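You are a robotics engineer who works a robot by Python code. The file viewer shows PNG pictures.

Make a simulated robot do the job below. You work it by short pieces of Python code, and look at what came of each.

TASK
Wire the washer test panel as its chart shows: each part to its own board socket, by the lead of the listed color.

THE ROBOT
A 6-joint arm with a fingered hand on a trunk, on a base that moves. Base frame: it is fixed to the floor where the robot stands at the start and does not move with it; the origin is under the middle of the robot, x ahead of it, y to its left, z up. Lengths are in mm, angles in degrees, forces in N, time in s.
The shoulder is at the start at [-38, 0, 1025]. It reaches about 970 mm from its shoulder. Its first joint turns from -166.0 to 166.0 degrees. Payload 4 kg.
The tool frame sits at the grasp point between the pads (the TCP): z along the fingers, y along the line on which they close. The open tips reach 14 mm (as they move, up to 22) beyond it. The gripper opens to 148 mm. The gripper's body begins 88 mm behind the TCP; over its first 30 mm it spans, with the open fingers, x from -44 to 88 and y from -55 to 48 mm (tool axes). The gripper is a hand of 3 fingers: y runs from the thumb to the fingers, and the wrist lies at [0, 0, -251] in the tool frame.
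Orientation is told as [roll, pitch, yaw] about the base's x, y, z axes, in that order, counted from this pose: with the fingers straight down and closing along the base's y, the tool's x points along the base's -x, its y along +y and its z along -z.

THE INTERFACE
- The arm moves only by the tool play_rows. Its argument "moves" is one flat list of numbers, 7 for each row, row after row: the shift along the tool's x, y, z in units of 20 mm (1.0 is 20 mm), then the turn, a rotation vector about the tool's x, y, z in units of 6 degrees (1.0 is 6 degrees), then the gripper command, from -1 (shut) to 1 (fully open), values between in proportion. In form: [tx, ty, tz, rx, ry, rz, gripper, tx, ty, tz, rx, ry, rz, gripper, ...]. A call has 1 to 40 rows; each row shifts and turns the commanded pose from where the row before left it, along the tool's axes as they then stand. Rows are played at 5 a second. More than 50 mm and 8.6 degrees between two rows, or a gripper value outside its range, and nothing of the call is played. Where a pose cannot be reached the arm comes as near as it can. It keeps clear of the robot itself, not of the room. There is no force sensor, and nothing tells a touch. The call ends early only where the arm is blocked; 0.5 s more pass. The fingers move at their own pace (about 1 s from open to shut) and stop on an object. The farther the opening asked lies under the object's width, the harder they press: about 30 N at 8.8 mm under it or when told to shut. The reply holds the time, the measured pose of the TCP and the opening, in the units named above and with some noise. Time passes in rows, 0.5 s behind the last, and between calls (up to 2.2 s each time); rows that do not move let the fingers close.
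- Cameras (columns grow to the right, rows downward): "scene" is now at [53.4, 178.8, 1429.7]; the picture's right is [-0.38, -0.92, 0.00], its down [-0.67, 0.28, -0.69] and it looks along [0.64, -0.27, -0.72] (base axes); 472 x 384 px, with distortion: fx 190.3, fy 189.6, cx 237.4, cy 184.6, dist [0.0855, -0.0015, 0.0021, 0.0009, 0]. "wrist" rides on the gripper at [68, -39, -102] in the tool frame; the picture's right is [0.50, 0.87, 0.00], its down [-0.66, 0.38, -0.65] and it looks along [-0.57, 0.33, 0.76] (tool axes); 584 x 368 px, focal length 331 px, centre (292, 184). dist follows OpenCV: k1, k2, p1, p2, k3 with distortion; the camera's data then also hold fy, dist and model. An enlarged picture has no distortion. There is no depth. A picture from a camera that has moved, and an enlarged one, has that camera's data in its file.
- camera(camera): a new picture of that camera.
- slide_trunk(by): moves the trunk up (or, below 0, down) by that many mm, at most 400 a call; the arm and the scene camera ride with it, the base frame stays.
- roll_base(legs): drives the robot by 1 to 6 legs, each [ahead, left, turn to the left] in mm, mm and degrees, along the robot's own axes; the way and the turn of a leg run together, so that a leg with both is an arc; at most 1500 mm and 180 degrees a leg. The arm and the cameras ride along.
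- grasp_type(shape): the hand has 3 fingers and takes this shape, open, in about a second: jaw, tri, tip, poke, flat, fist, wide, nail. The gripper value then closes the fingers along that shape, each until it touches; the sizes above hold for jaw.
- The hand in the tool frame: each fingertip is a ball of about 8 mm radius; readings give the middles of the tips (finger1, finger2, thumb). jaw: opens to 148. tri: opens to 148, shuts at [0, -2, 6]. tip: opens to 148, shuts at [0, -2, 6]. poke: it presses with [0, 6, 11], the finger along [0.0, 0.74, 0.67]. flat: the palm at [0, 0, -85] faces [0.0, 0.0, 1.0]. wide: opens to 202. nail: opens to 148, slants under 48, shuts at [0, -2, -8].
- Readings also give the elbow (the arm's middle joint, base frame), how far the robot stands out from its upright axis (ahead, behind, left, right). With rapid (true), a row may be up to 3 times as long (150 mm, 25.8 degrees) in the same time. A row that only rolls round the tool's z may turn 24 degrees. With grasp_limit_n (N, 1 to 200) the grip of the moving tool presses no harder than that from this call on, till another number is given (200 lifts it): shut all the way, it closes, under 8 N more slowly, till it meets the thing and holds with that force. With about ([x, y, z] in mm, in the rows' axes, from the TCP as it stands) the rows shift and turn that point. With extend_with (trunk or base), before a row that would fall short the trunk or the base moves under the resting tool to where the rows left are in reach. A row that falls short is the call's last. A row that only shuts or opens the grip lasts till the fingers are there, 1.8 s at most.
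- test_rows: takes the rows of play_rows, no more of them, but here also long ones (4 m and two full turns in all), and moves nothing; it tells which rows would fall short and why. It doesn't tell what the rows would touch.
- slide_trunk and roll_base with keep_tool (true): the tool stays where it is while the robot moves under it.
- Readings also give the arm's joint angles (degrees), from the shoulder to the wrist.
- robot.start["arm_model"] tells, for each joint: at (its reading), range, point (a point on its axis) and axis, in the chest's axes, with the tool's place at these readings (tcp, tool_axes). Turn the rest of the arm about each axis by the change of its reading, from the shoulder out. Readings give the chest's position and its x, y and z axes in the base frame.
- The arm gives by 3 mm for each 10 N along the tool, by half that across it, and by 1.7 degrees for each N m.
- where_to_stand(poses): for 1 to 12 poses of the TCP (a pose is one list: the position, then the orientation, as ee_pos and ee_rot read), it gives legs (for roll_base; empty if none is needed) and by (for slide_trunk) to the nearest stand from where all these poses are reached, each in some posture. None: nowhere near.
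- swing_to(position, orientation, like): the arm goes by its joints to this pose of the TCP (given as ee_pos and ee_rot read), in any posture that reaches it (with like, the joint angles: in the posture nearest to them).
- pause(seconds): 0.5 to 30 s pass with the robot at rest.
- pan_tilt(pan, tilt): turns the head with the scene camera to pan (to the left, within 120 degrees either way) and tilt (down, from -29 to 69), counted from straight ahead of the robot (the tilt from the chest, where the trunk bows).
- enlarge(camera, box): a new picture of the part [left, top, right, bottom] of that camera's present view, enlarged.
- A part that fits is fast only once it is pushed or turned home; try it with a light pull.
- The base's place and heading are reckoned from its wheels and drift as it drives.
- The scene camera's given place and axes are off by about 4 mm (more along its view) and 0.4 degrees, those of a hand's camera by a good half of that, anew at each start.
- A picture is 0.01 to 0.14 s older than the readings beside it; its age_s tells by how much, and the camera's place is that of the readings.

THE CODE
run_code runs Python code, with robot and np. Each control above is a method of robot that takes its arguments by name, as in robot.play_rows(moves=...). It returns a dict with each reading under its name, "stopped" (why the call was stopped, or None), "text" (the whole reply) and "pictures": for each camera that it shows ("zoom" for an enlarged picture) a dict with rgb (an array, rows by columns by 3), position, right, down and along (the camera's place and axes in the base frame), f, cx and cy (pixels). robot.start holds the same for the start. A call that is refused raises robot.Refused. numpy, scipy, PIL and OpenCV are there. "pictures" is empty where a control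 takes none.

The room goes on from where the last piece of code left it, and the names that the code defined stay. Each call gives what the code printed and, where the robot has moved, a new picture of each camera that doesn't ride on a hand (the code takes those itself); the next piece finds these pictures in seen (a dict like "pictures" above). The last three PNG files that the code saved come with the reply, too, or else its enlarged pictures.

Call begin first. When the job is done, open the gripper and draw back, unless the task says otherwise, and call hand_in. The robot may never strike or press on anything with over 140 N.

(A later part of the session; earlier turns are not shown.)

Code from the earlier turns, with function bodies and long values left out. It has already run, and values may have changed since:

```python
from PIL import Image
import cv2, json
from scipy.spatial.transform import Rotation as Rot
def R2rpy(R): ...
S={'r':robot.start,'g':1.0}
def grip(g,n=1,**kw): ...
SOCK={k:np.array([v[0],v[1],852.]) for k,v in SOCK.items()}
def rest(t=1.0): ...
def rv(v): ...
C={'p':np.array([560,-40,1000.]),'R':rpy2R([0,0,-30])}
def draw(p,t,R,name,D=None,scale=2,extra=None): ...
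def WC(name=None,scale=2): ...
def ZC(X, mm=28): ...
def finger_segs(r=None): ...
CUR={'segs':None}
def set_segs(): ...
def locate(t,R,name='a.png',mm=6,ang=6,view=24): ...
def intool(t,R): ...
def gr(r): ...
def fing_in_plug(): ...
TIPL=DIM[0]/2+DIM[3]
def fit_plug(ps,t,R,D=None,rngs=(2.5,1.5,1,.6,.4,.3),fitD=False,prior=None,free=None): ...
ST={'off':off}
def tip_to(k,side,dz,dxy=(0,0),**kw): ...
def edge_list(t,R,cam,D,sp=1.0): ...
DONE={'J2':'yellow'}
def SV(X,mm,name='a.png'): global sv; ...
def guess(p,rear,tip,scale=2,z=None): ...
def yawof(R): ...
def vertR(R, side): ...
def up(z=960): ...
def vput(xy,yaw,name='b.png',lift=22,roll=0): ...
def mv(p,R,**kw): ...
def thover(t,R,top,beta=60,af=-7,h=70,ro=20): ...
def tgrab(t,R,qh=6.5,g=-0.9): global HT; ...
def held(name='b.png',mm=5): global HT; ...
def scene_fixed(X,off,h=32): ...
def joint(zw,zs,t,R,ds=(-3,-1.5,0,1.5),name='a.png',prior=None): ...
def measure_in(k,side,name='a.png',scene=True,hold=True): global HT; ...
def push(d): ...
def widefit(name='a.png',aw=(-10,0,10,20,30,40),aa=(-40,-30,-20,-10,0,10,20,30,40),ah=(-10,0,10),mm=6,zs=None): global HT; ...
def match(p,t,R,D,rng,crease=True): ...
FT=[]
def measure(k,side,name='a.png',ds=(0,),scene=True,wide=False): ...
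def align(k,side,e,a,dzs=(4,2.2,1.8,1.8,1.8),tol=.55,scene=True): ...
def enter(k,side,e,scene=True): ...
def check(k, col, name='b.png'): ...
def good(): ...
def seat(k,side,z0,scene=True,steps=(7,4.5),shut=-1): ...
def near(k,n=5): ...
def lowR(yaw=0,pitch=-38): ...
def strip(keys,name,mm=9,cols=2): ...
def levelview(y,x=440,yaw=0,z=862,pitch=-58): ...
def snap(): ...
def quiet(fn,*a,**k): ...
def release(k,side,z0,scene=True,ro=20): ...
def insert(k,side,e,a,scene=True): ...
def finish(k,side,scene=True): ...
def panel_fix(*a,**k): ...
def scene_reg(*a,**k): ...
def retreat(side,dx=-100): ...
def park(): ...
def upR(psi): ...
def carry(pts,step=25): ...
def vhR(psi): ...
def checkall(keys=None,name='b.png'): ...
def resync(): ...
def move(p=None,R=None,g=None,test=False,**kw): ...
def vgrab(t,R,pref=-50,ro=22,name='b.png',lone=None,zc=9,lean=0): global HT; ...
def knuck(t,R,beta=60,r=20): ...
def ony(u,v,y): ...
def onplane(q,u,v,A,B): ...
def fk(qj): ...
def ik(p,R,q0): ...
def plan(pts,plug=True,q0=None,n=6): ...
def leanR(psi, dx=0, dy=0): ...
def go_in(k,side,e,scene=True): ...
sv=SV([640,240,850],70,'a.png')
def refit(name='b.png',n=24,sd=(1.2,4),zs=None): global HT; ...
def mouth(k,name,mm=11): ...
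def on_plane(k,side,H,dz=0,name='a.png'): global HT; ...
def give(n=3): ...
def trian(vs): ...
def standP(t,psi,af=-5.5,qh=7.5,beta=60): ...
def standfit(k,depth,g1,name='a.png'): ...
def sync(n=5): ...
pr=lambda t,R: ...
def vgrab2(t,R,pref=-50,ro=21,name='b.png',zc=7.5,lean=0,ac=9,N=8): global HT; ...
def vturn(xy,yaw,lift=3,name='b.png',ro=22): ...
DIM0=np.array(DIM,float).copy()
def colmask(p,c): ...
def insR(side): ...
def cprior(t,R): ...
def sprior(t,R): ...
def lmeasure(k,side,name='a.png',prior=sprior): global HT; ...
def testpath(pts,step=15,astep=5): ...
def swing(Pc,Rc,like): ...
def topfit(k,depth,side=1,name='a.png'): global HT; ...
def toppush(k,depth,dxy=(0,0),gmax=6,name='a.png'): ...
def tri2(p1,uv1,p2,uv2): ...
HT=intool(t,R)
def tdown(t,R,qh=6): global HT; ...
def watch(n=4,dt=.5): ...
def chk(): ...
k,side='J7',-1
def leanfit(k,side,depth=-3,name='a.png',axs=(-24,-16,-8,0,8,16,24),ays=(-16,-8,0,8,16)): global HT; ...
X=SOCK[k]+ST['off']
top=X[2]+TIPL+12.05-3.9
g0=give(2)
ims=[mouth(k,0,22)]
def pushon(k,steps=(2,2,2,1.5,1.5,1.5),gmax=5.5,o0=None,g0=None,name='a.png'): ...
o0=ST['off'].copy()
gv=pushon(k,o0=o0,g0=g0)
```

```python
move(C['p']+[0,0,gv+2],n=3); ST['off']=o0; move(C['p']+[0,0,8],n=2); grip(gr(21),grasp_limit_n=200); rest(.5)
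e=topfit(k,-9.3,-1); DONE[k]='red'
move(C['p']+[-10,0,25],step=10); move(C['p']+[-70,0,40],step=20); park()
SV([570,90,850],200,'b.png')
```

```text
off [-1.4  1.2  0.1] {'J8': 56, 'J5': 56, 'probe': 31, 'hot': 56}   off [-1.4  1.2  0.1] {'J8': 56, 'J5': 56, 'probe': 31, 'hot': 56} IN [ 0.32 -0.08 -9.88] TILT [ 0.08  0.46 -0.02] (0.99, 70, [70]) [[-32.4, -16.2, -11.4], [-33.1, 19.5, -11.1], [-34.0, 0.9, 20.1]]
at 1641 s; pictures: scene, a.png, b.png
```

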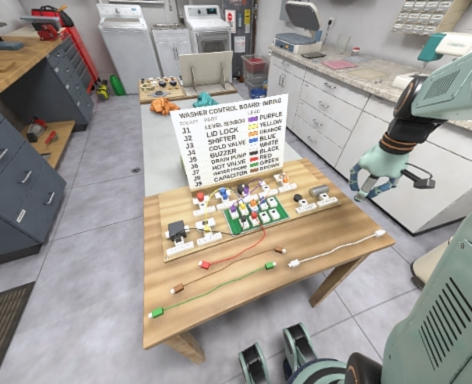

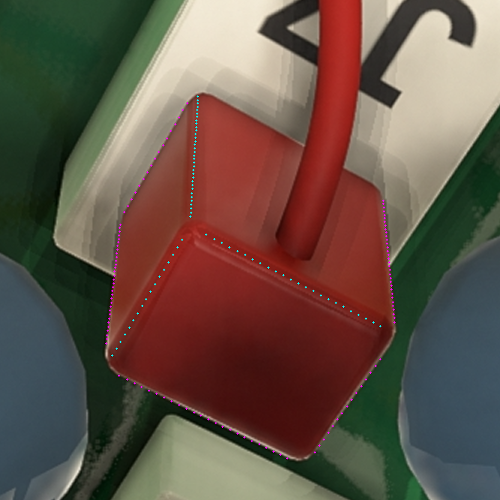

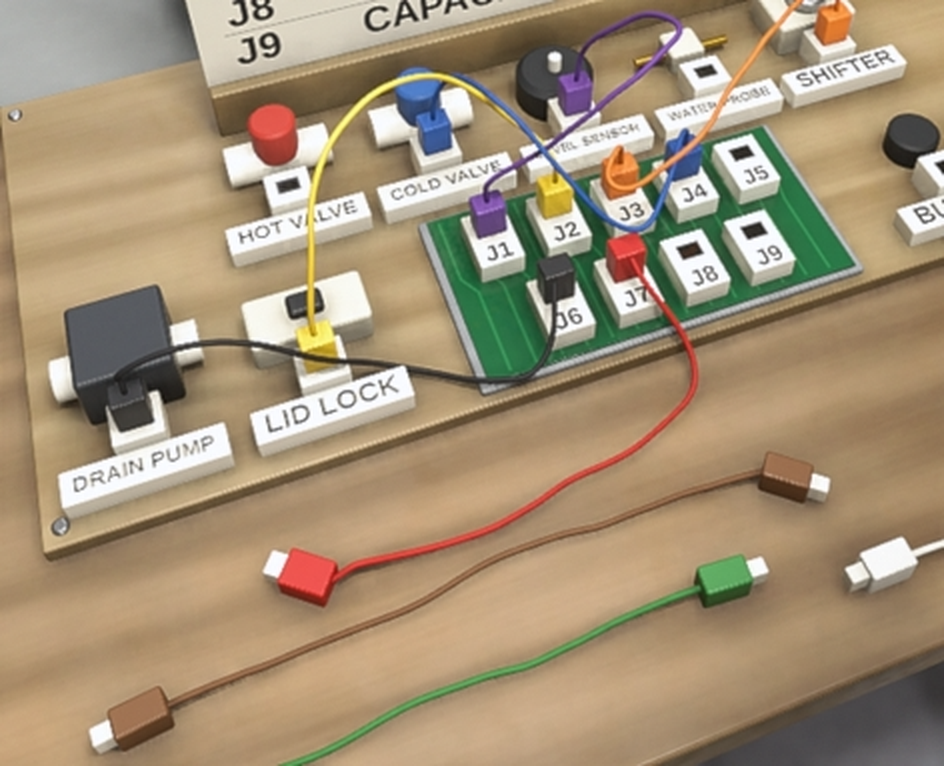

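```python
t,R=guess(sv,(332,585),(266,562))
mv([500,100,980],[0,0,-60],g=gr(26)); mv([t[0],t[1],900],[0,0,-90]); mv([t[0],t[1],t[2]+45],[0,0,-90]); rest(.5); ST['off']=np.zeros(3)
DIM=DIM0.copy(); t1,R1=locate(t,R,'a.png',mm=8,ang=12)
DIM=DIM0[[0,2,1,3,5,4]]; t2,R2=locate(t-[0,0,2],R,'b.png',mm=8,ang=12); DIM=DIM0.copy()
```

```text
[522.14 189.45 828.2 ] 51.5 34.7
plug [519.63 191.57 827.25] [-4.82  3.4  49.97] (0.62, 60, [60])
plug [521.24 190.14 825.9 ] [-0.62 -0.05 52.02] (1.0, 98, [98])
at 1646 s; pictures: scene, a.png, b.png
```

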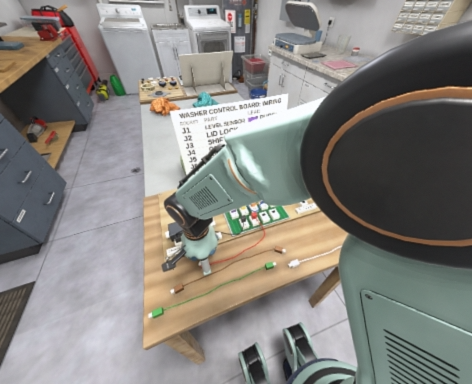

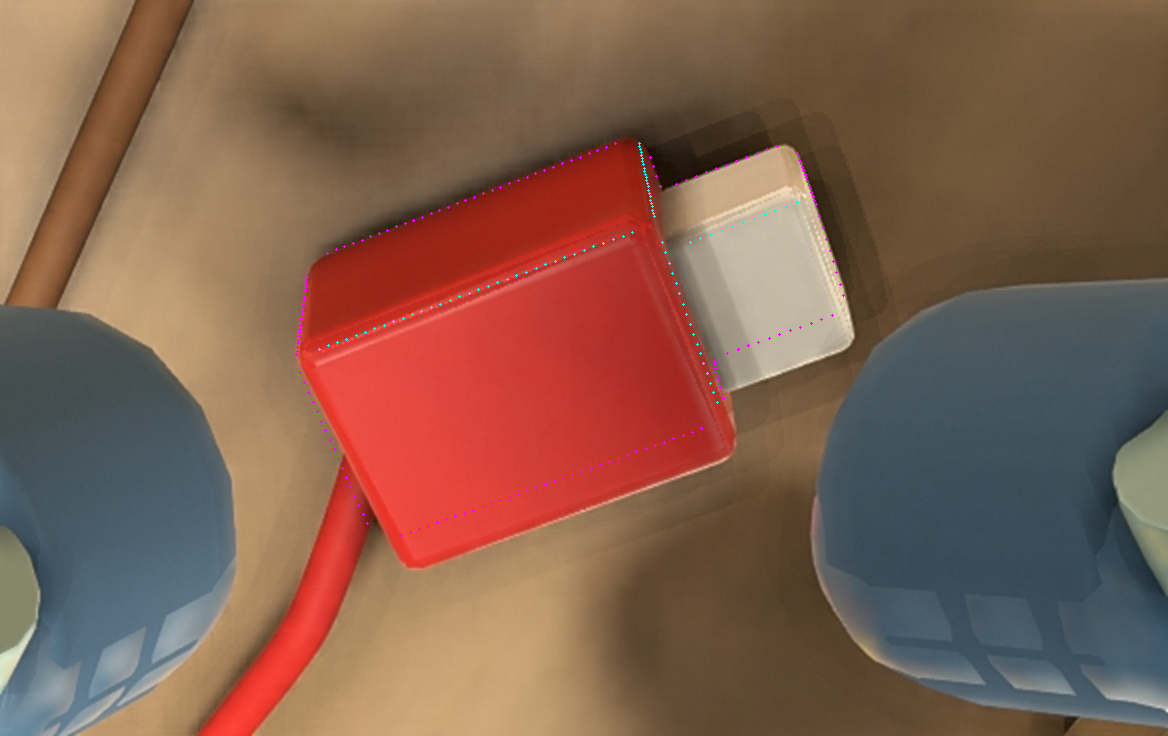

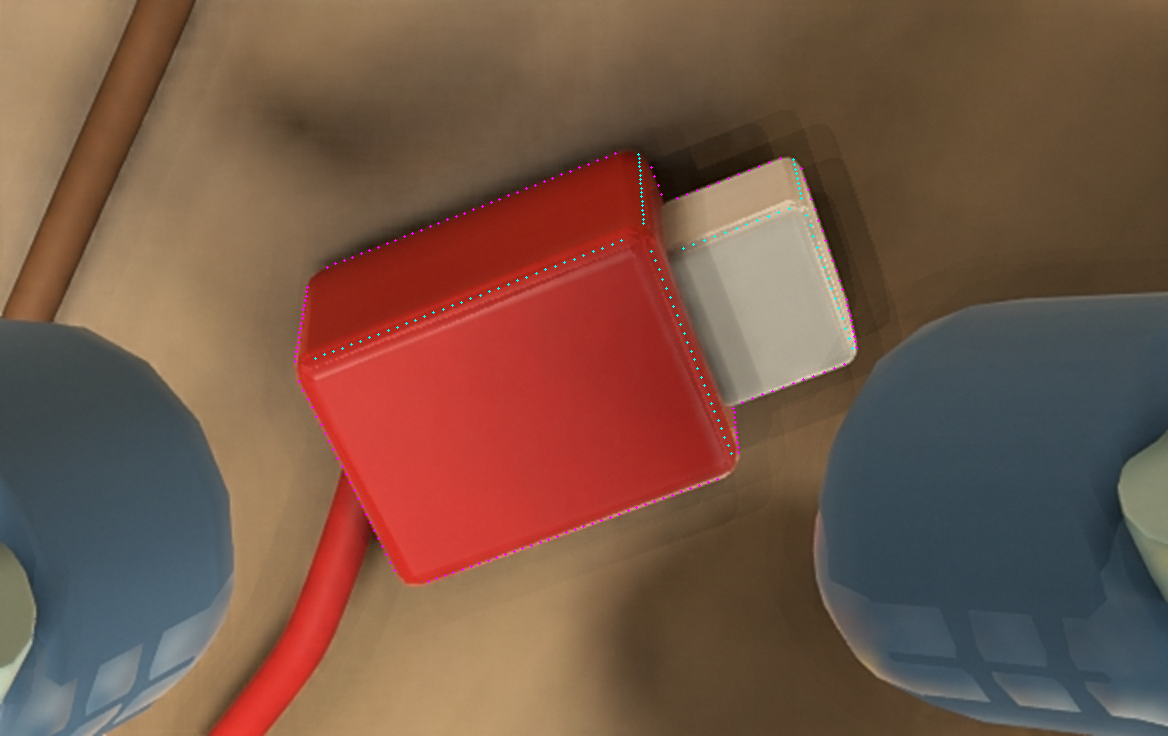

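```python
DIM=DIM0[[0,2,1,3,5,4]]
t,R=vgrab(t2,R2,pref=-90,ro=23)
print(fing_in_plug(),S['r']['gripper_width'],R2rpy(C['R']))
t,R=vturn([523,226],86,lift=4,ro=23); knuck(t,R,58)
```

```text
plug [521.39 189.34 826.12] [-1.38 -0.15 52.1 ] (1.0, 107, [107])
plug [522.3  189.94 826.87] [ 1.13 -0.73 51.31] (1.0, 89, [89])
in hand [-0.97  3.74  7.26] a [0.09 1.   0.  ] h [ 0.04 -0.   -1.  ] (1.0, 51, [51]) [[14.2, 7.1, 4.1], [-15.4, 7.5, 5.1], [0.5, -14.9, 3.5]]
[-2.11  0.07 27.05]
[[4.6, 14.7, 3.7], [2.5, -14.8, 1.6], [-18.5, 2.9, 3.9]] 21.4 [  0.    0.  -67.9]
plug [522.46 228.45 826.61] [ 0.91  0.15 78.37] (0.91, 70, [70])
[[538.0, 217.0, 824.0], [544.0, 197.0, 828.0], [556.0, 164.0, 835.0], [537.0, 128.0, 867.0]]
[[504.0, 224.0, 824.0], [490.0, 208.0, 828.0], [466.0, 182.0, 835.0], [469.0, 142.0, 867.0]]
at 1660 s; pictures: scene, b.png
```

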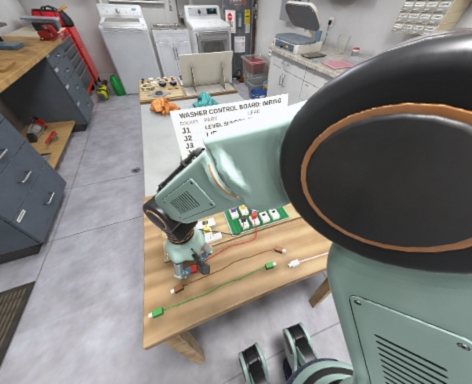

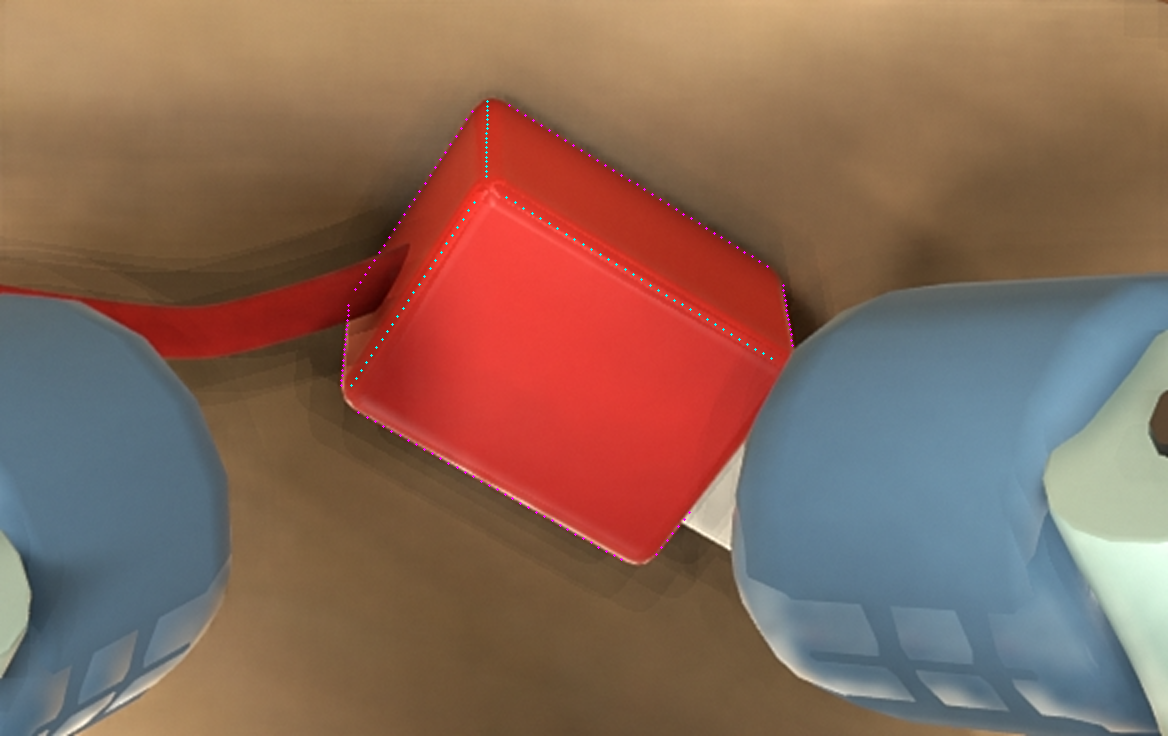

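```python
up(960); FT.clear(); ST['off']=np.zeros(3)
mv([500,140,960],[0,0,-140],g=gr(24))
t,R=thover(t,R,'thumb',beta=58,ro=20.5)
t,R=tdown(t,R,7.5); WC('b.png')
```

```text
plug [520.34 229.16 825.68] [ 0.02 -0.43 78.09] (0.95, 58, [58])
plug [520.3  229.4  825.47] [ 0.01 -0.43 74.32] (0.95, 83, [83])
plug [520.03 230.81 823.81] [ 0.08 -0.36 74.26] (0.97, 84, [84])
open [[-8.2, -18.9, 2.0], [-8.0, 16.8, 2.4], [6.8, -0.2, 26.7]] [[18.3, 8.1, 6.2], [-17.4, 7.6, 6.2], [-0.4, -20.8, 5.7]]
at 1673 s; pictures: scene, a.png, b.png
```

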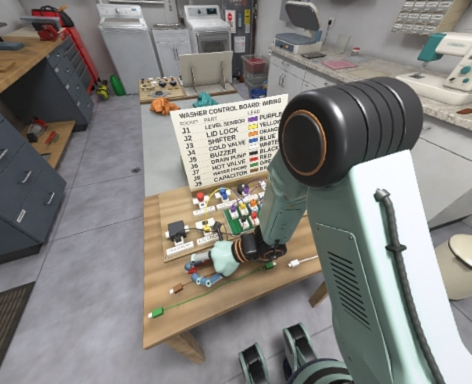

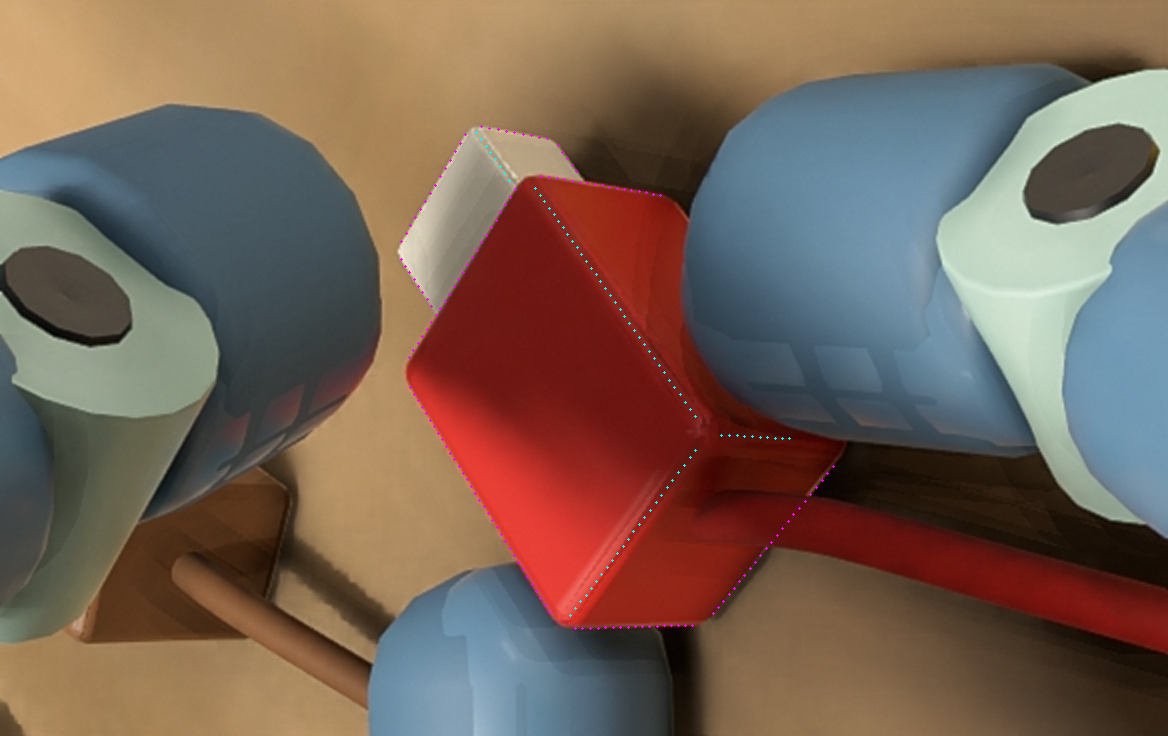

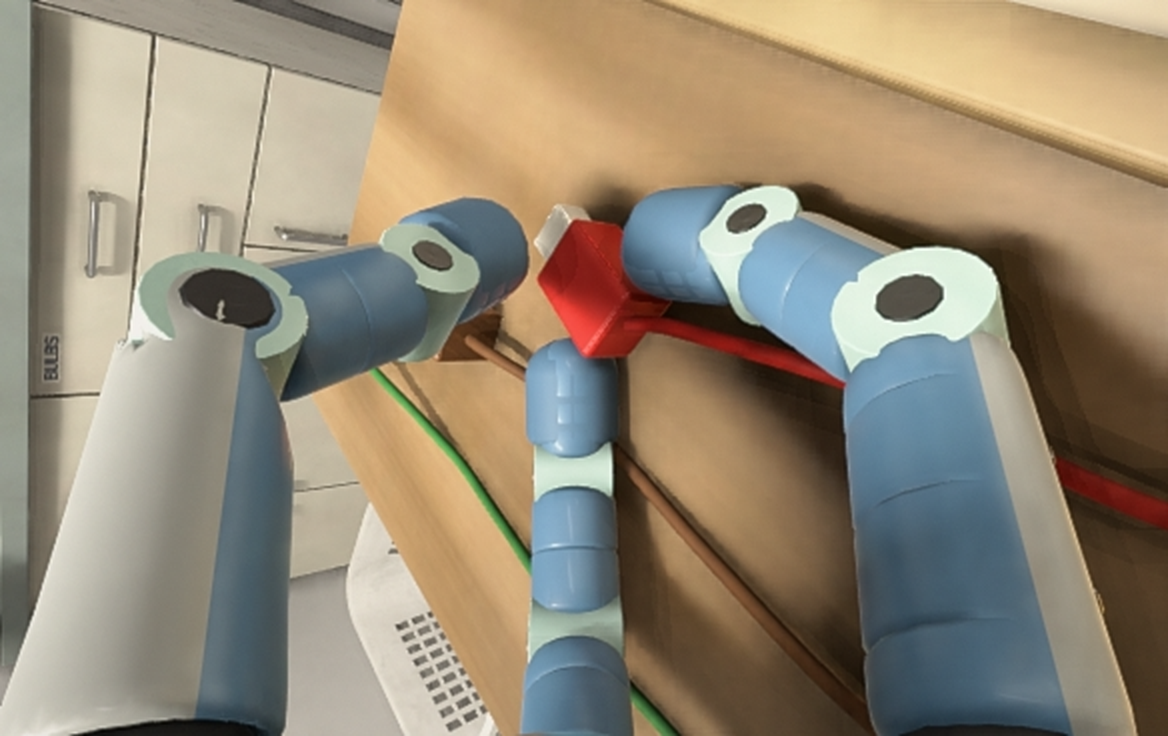

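```python
grip(-1,grasp_limit_n=7); watch(2); move(C['p']+[0,0,7],step=3); watch(2); held('b.png')
```

```text
5.1 [[15.3, 5.7, 6.5], [-14.8, 5.3, 5.5], [-0.7, -5.5, 5.8]]
5.1 [[15.3, 5.7, 6.5], [-14.8, 5.3, 5.5], [-0.7, -5.5, 5.8]]
5.1 [[14.8, 6.9, 5.8], [-13.5, 6.0, 5.7], [-0.7, -4.7, 5.0]]
5.1 [[14.8, 6.9, 5.8], [-13.5, 6.0, 5.7], [-0.7, -4.7, 5.0]]
held [-0.59  5.38 14.15] lean 28.3 [[-8.2, -15.2, 3.3], [-7.6, 13.1, 2.9], [-3.3, 0.7, 13.2]] 5.1
at 1677 s; pictures: scene, b.png
```

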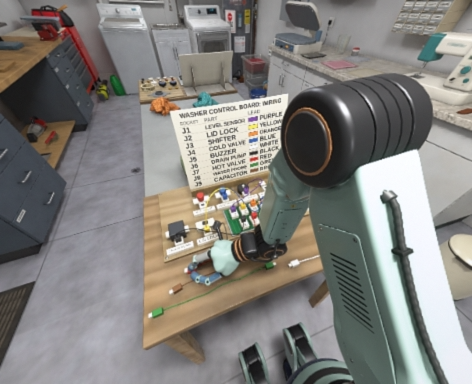

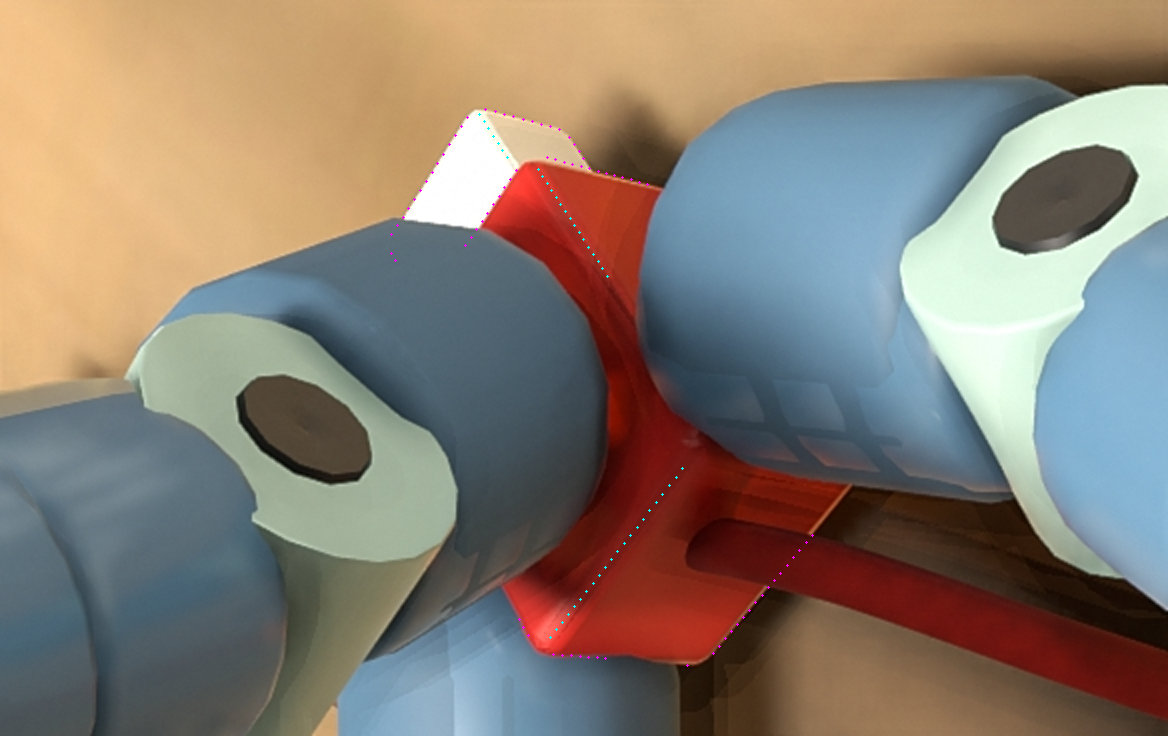

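```python
rest(5); held('b.png'); print(S['r']['fingertips'])
def chk(mn=22):
    f=np.array(S['r']['fingertips'])
    if f[0,0]-f[1,0]<mn: raise RuntimeError('lost? %s'%f.tolist())
Ri=insR(0); Rc=Ri@HT[1].T; Pc=SOCK['hot']+[0,0,TIPL]-Rc@HT[0]
print(R2rpy(Rc),Pc)
for s in finger_segs(): print((s@Rc.T+Pc).round(0).tolist())
for nm,v in dict(cam=[68,-39,-102],palm=[0,0,-88],body=[0,-55,-118],wrist=[0,0,-251]).items(): print(nm,(Pc+Rc@np.array(v)).round(0))
```

```text
held [-0.59  5.38 14.15] lean 28.3 [[-8.2, -15.2, 3.3], [-7.6, 13.1, 2.9], [-3.3, 0.7, 13.2]] 5.1
[[14.8, 6.9, 5.8], [-13.5, 6.0, 5.7], [-0.7, -4.7, 5.0]]
[ 28.26   0.49 -87.53] [726.34 146.67 885.83]
[[735.0, 162.0, 884.0], [731.0, 172.0, 903.0], [726.0, 190.0, 934.0], [699.0, 179.0, 976.0]]
[[735.0, 134.0, 884.0], [732.0, 123.0, 902.0], [728.0, 104.0, 932.0], [702.0, 110.0, 975.0]]
[[725.0, 146.0, 879.0], [706.0, 145.0, 890.0], [673.0, 144.0, 905.0], [648.0, 143.0, 947.0]]
cam [641. 210. 958.]
palm [685. 144. 963.]
body [622. 142. 964.]
wrist [ 608.  140. 1107.]
at 1682 s; pictures: scene, b.png
```

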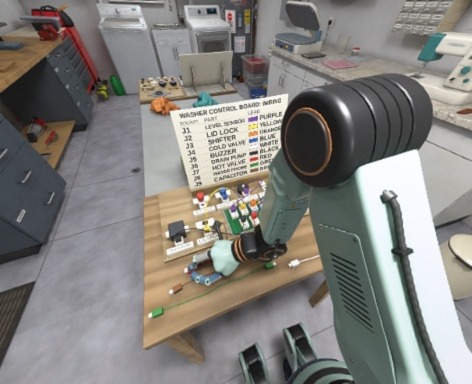

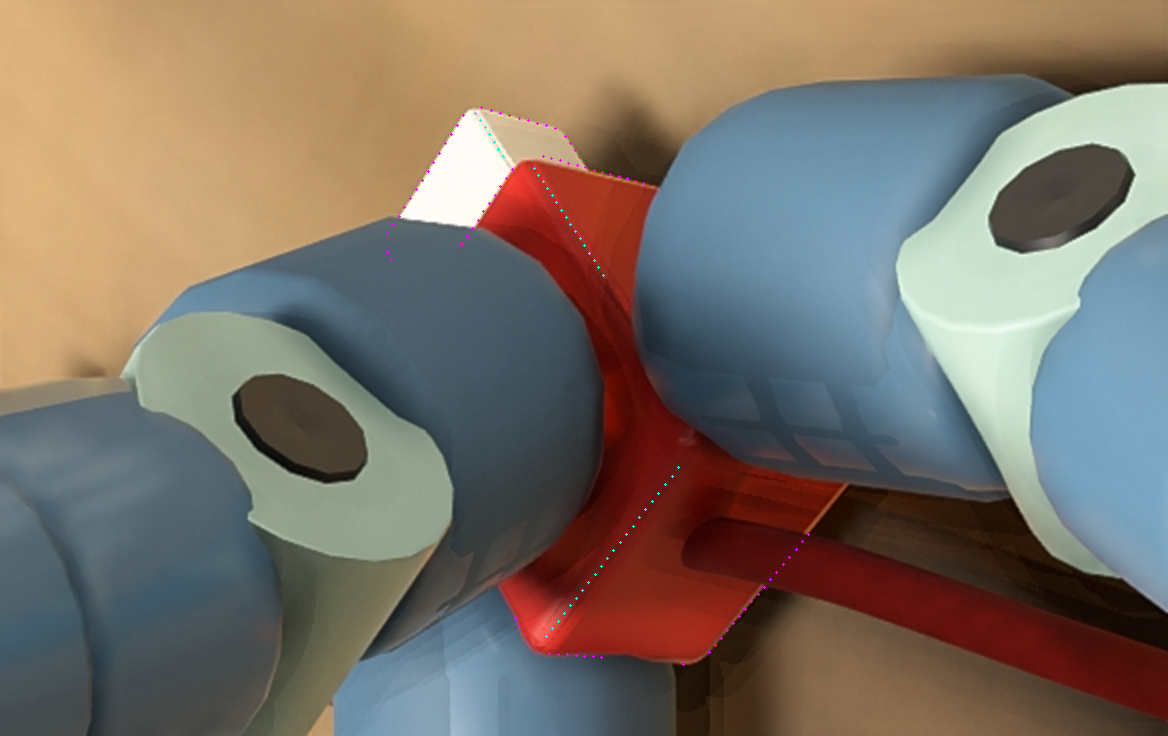

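```python
t=C['p']+C['R']@HT[0]; R=C['R']@HT[1]
path=[((522,222,885),R),((535,185,950),vhR(110)),((580,140,1030),vhR(180)),((700,135,1025),vhR(180)),((735,147,960),leanR(180,-12,0)),(SOCK['hot']+[0,0,TIPL+25],insR(0)),(SOCK['hot']+[0,0,TIPL-9],insR(0))]
plan(path); testpath(path[:3])
```

```text
[520. 213. 897.] [ -1.  12. 142.  97.  55.  18.] margin 5 err 0.0
[534. 190. 964.] [-29.   3. 112.  -6.  55. 103.] margin 9 err 0.0
[ 575.  141. 1044.] [-21.   1. 101.  -4.  69.  22.] margin 36 err 0.0
[ 695.  136. 1039.] [-16.  18.  75.  -3.  76.  16.] margin 39 err 0.0
[727. 148. 973.] [-17.  18.  87.  -8.  53.  21.] margin 43 err 0.0
[726. 147. 911.] [-18.  16. 108. -29.  21.  39.] margin 39 err 0.0
[726. 147. 877.] [-18.  19. 109. -36.  17.  46.] margin 38 err 0.0
33 every row is in reach
fingertips at the last pose, as now bent (base frame): [[582.0, 155.0, 1037.0], [581.0, 126.0, 1037.0], [570.0, 140.0, 1038.0]]
at 1682 s; pictures: scene
```

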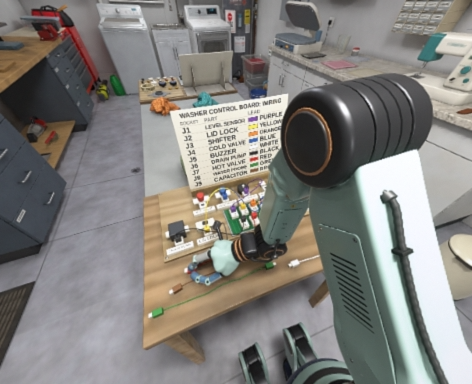

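```python
for p_ in path[:3]:
    carry([p_],step=15); chk()
rest(.5); held('b.png'); SV([620,60,930],150,'a.png')
```

```text
held [-0.69  6.4  14.51] lean 25.5 [[-8.5, -14.8, 4.0], [-7.5, 13.2, 3.4], [-2.9, -0.4, 13.3]] 5.4
at 1688 s; pictures: scene, b.png, a.png
```

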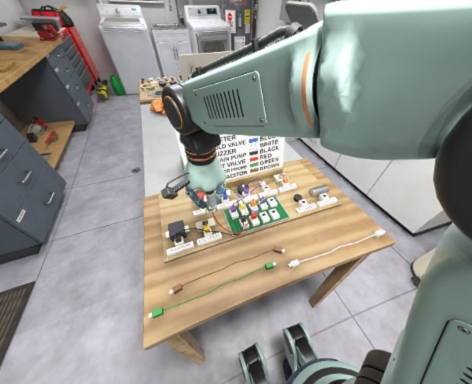

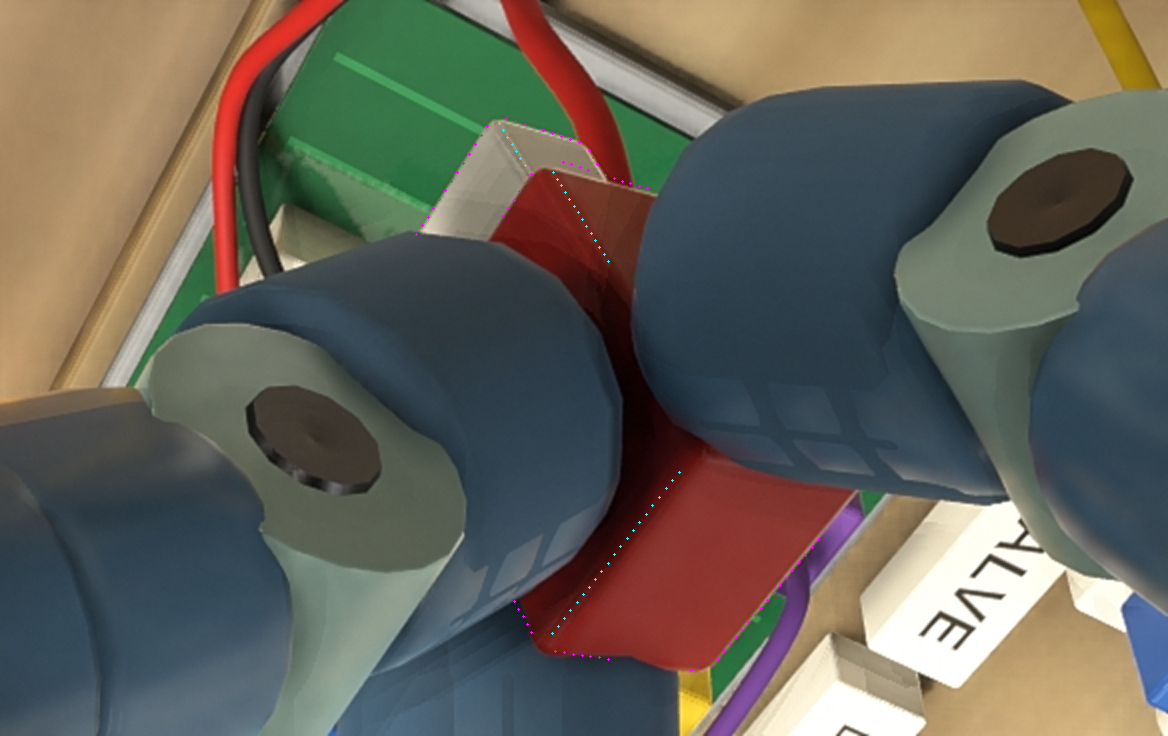

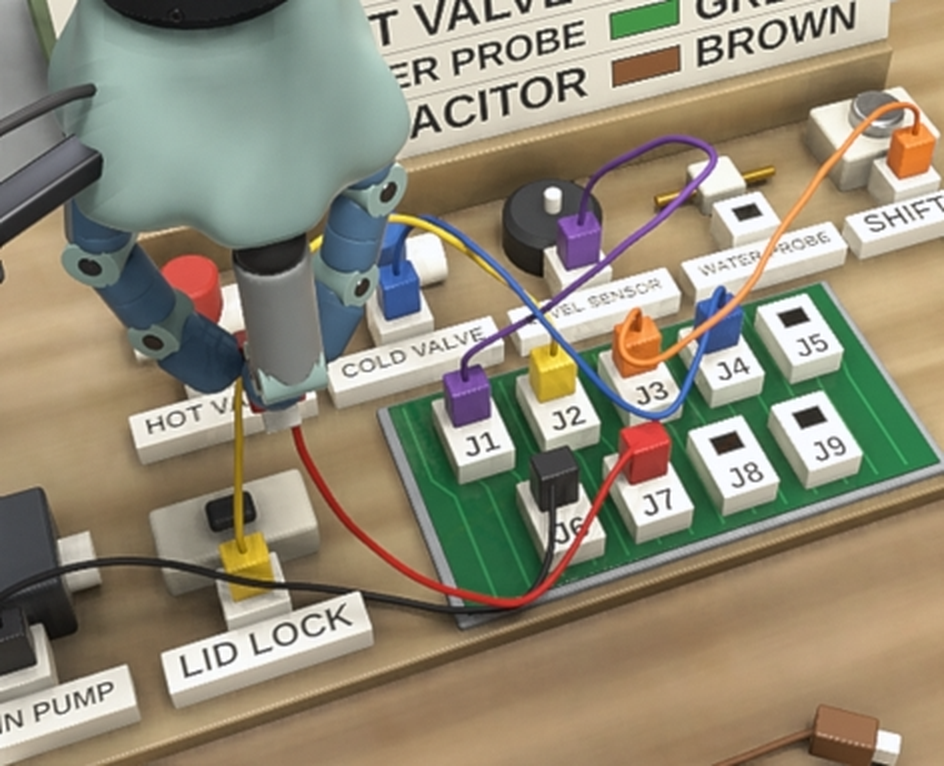

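```python
carry([((640,135,1040),vhR(180)),((715,140,1030),vhR(180))],step=12); chk()
carry([((732,147,970),leanR(180,-12,0))],step=10); chk(); rest(.5)
WC('b.png'); SV([690,90,930],130,'a.png')
```

```text
at 1694 s; pictures: scene, b.png, a.png
```

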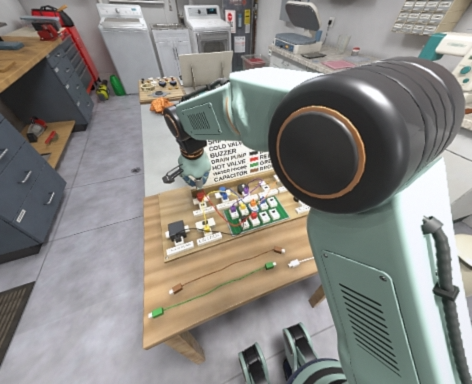

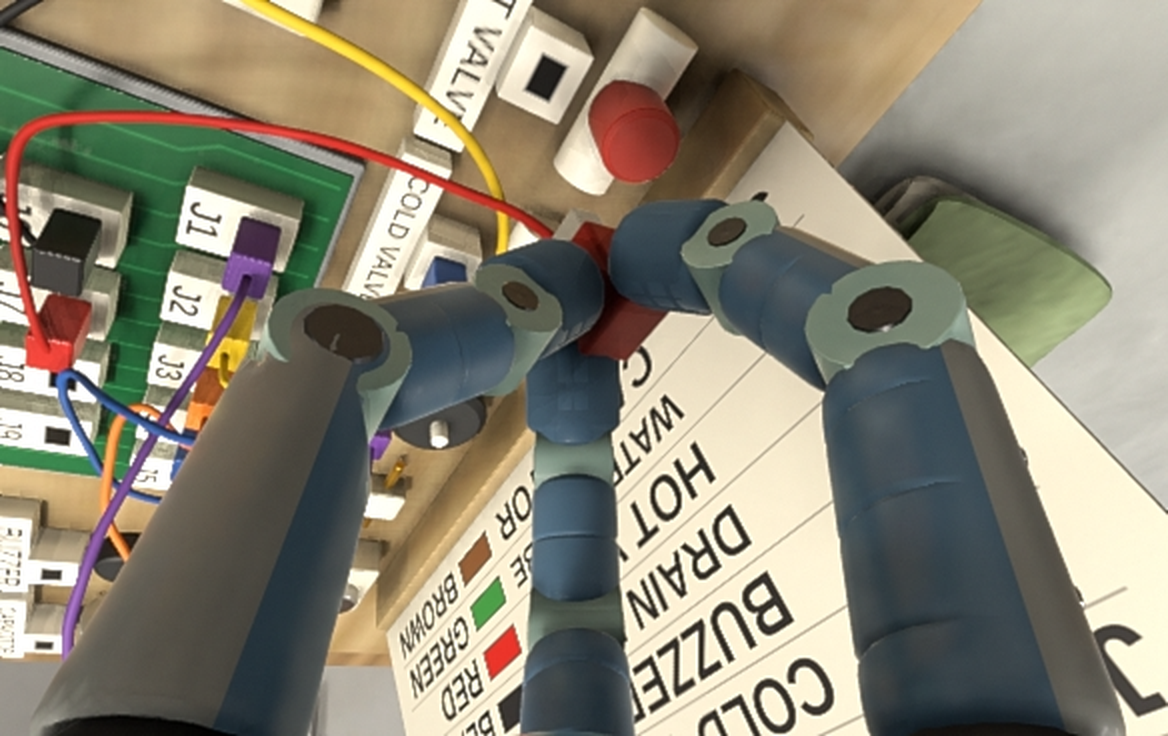

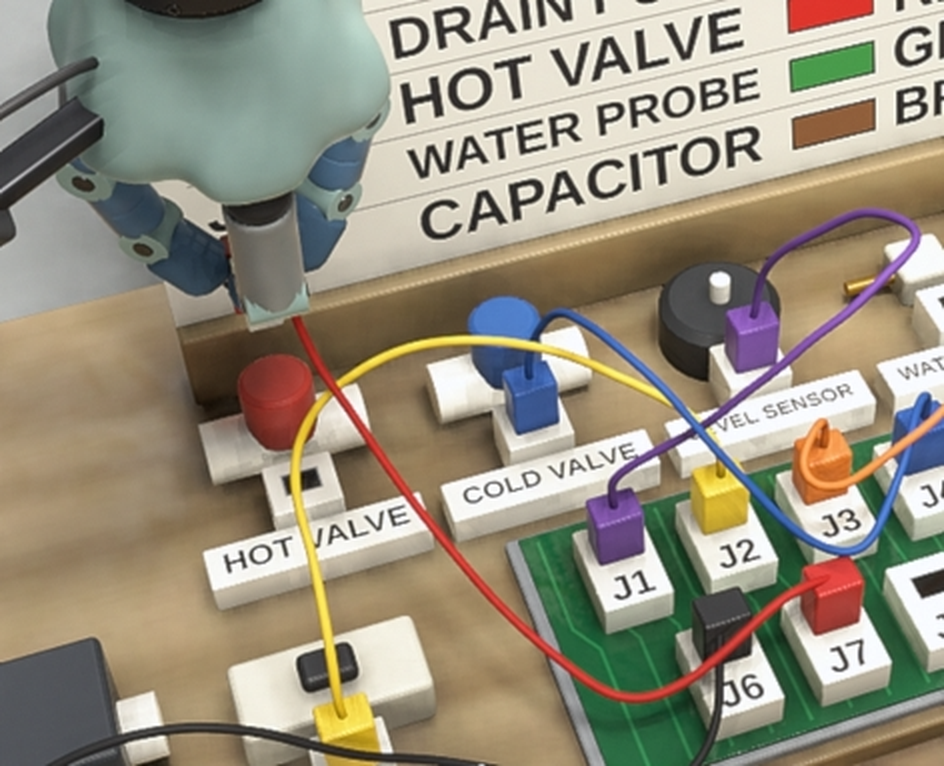

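```python
k,side='hot',0; FT.clear(); ST['off']=np.zeros(3); ST['pw']=3
carry([(SOCK['hot']+[0,0,TIPL+25],insR(0))],step=8); chk(); rest(.5)
e,a,q=lmeasure(k,side); WC('b.png'); SV([690,90,930],130,'c.png')
```

```text
off [-1.4 -0.6  1.7] {'hot': 56} TIP [ 1.51  1.41 24.18] TILT [-0.37 -2.68 -0.09] (0.66, 31, [31]) [[-7.1, -14.6, 2.7], [-6.7, 14.2, 2.3], [-4.2, 1.1, 11.6]] [[15.3, 6.8, 6.6], [-13.5, 6.0, 5.7], [0.0, -3.1, 5.1]]
at 1697 s; pictures: scene, a.png, b.png, c.png
```

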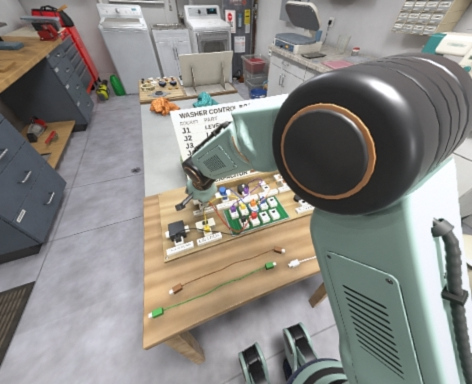

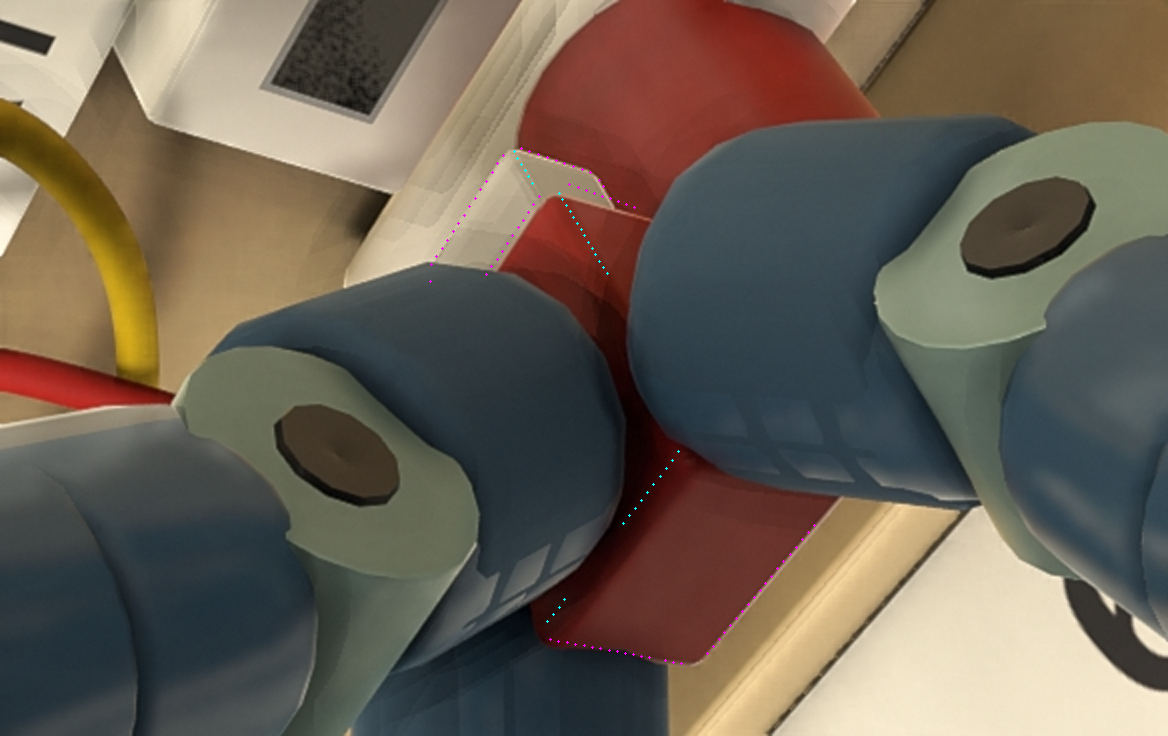

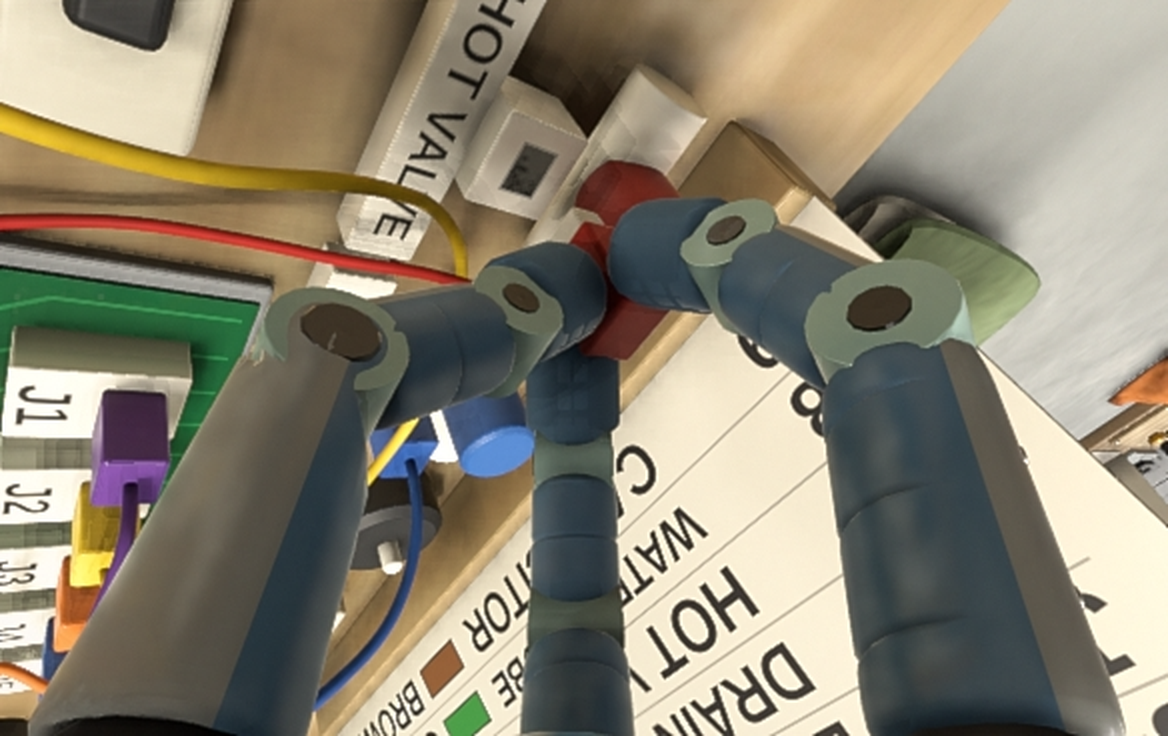

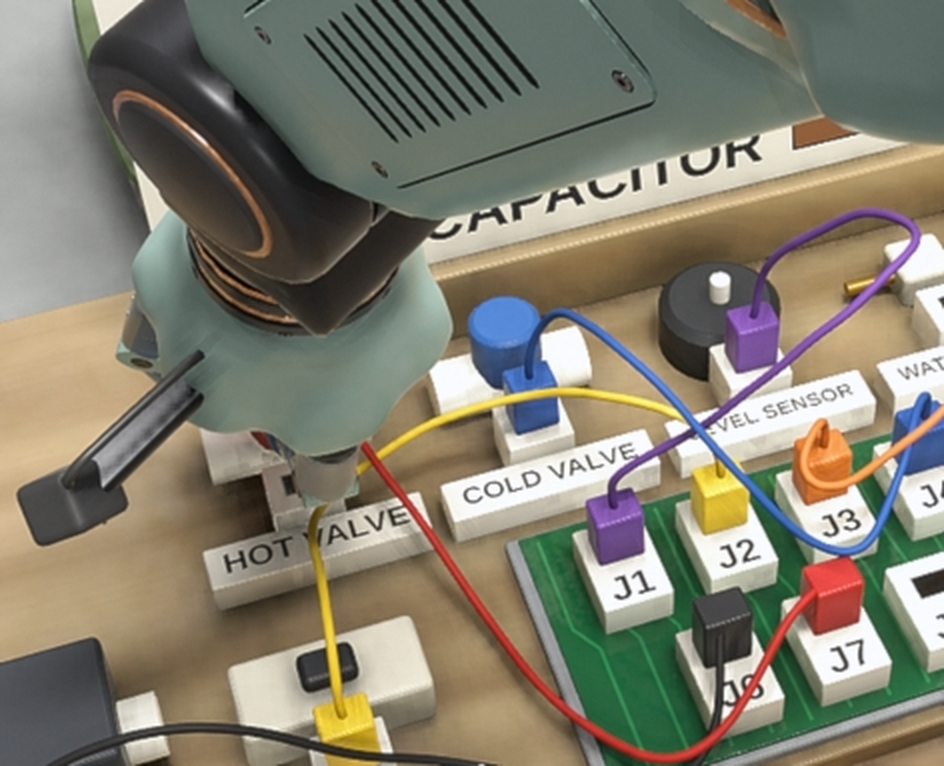

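```python
tip_to(k,side,9,step=5); rest(.5); chk()
e,a,q=lmeasure(k,side); e,a=quiet(measure,k,side,'b.png',scene=False)
```

```text
off [-1.3  0.2  1.4] {'hot': 42} TIP [-0.16 -0.76  9.32] TILT [0.09 0.02 0.05] (0.62, 29, [29]) [[-7.1, -14.6, 2.7], [-6.7, 14.2, 2.2], [-4.1, 1.1, 11.6]] [[15.3, 6.8, 6.6], [-13.5, 6.0, 5.7], [0.0, -3.1, 5.1]]
  off [-1.3  0.2  1.3] {'hot': 42} TIP [ 0.9  -1.65  7.75] TILT [-1.67  2.01 -2.21] fingers [[-9.0, -14.5, 5.4], [-7.7, 14.3, 3.8], [-5.2, 1.5, 13.5]] w 5.6
   q (0.6, 27, [27])
at 1698 s; pictures: scene, a.png, b.png
```

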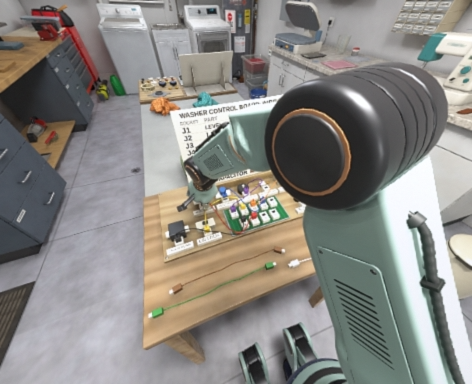

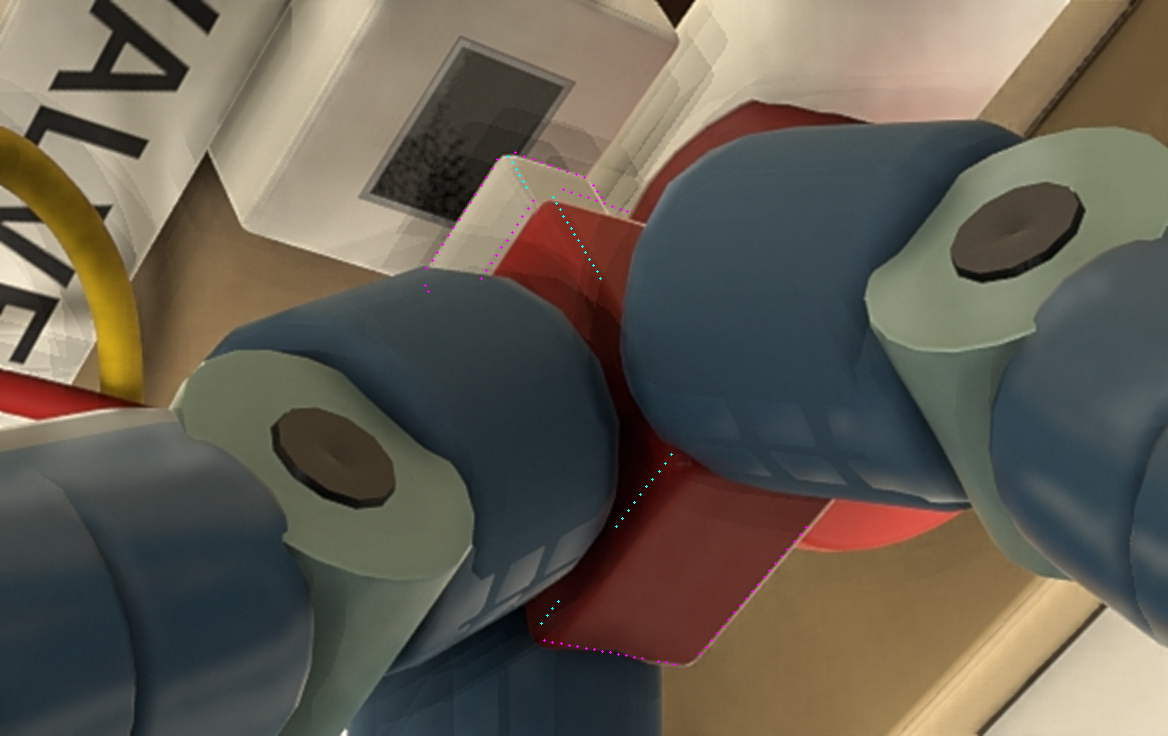

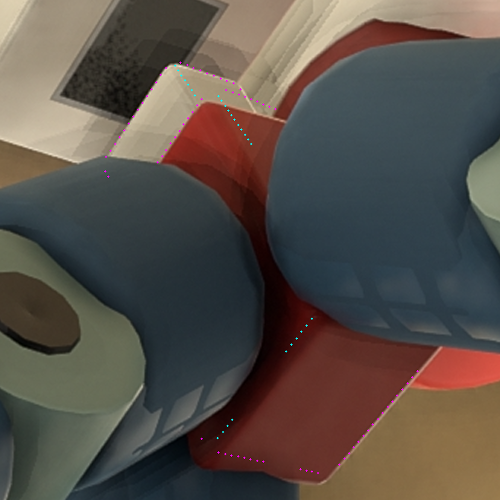

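```python
print(DIM,DIM0); t=C['p']+C['R']@HT[0]; R=C['R']@HT[1]
zw=ZC(t+R[:,0]*4,20)
def bright(z,g=.55,sc=2):
    im=(255*(z['rgb']/255.)**g).astype(np.uint8); return cv2.resize(im,None,fx=sc,fy=sc,interpolation=cv2.INTER_CUBIC)
Image.fromarray(bright(zw)).save('a.png')
```

```text
[24.1  18.   14.    9.05 11.55  8.  ] [24.1  14.   18.    9.05  8.   11.55]
at 1698 s; pictures: a.png
```

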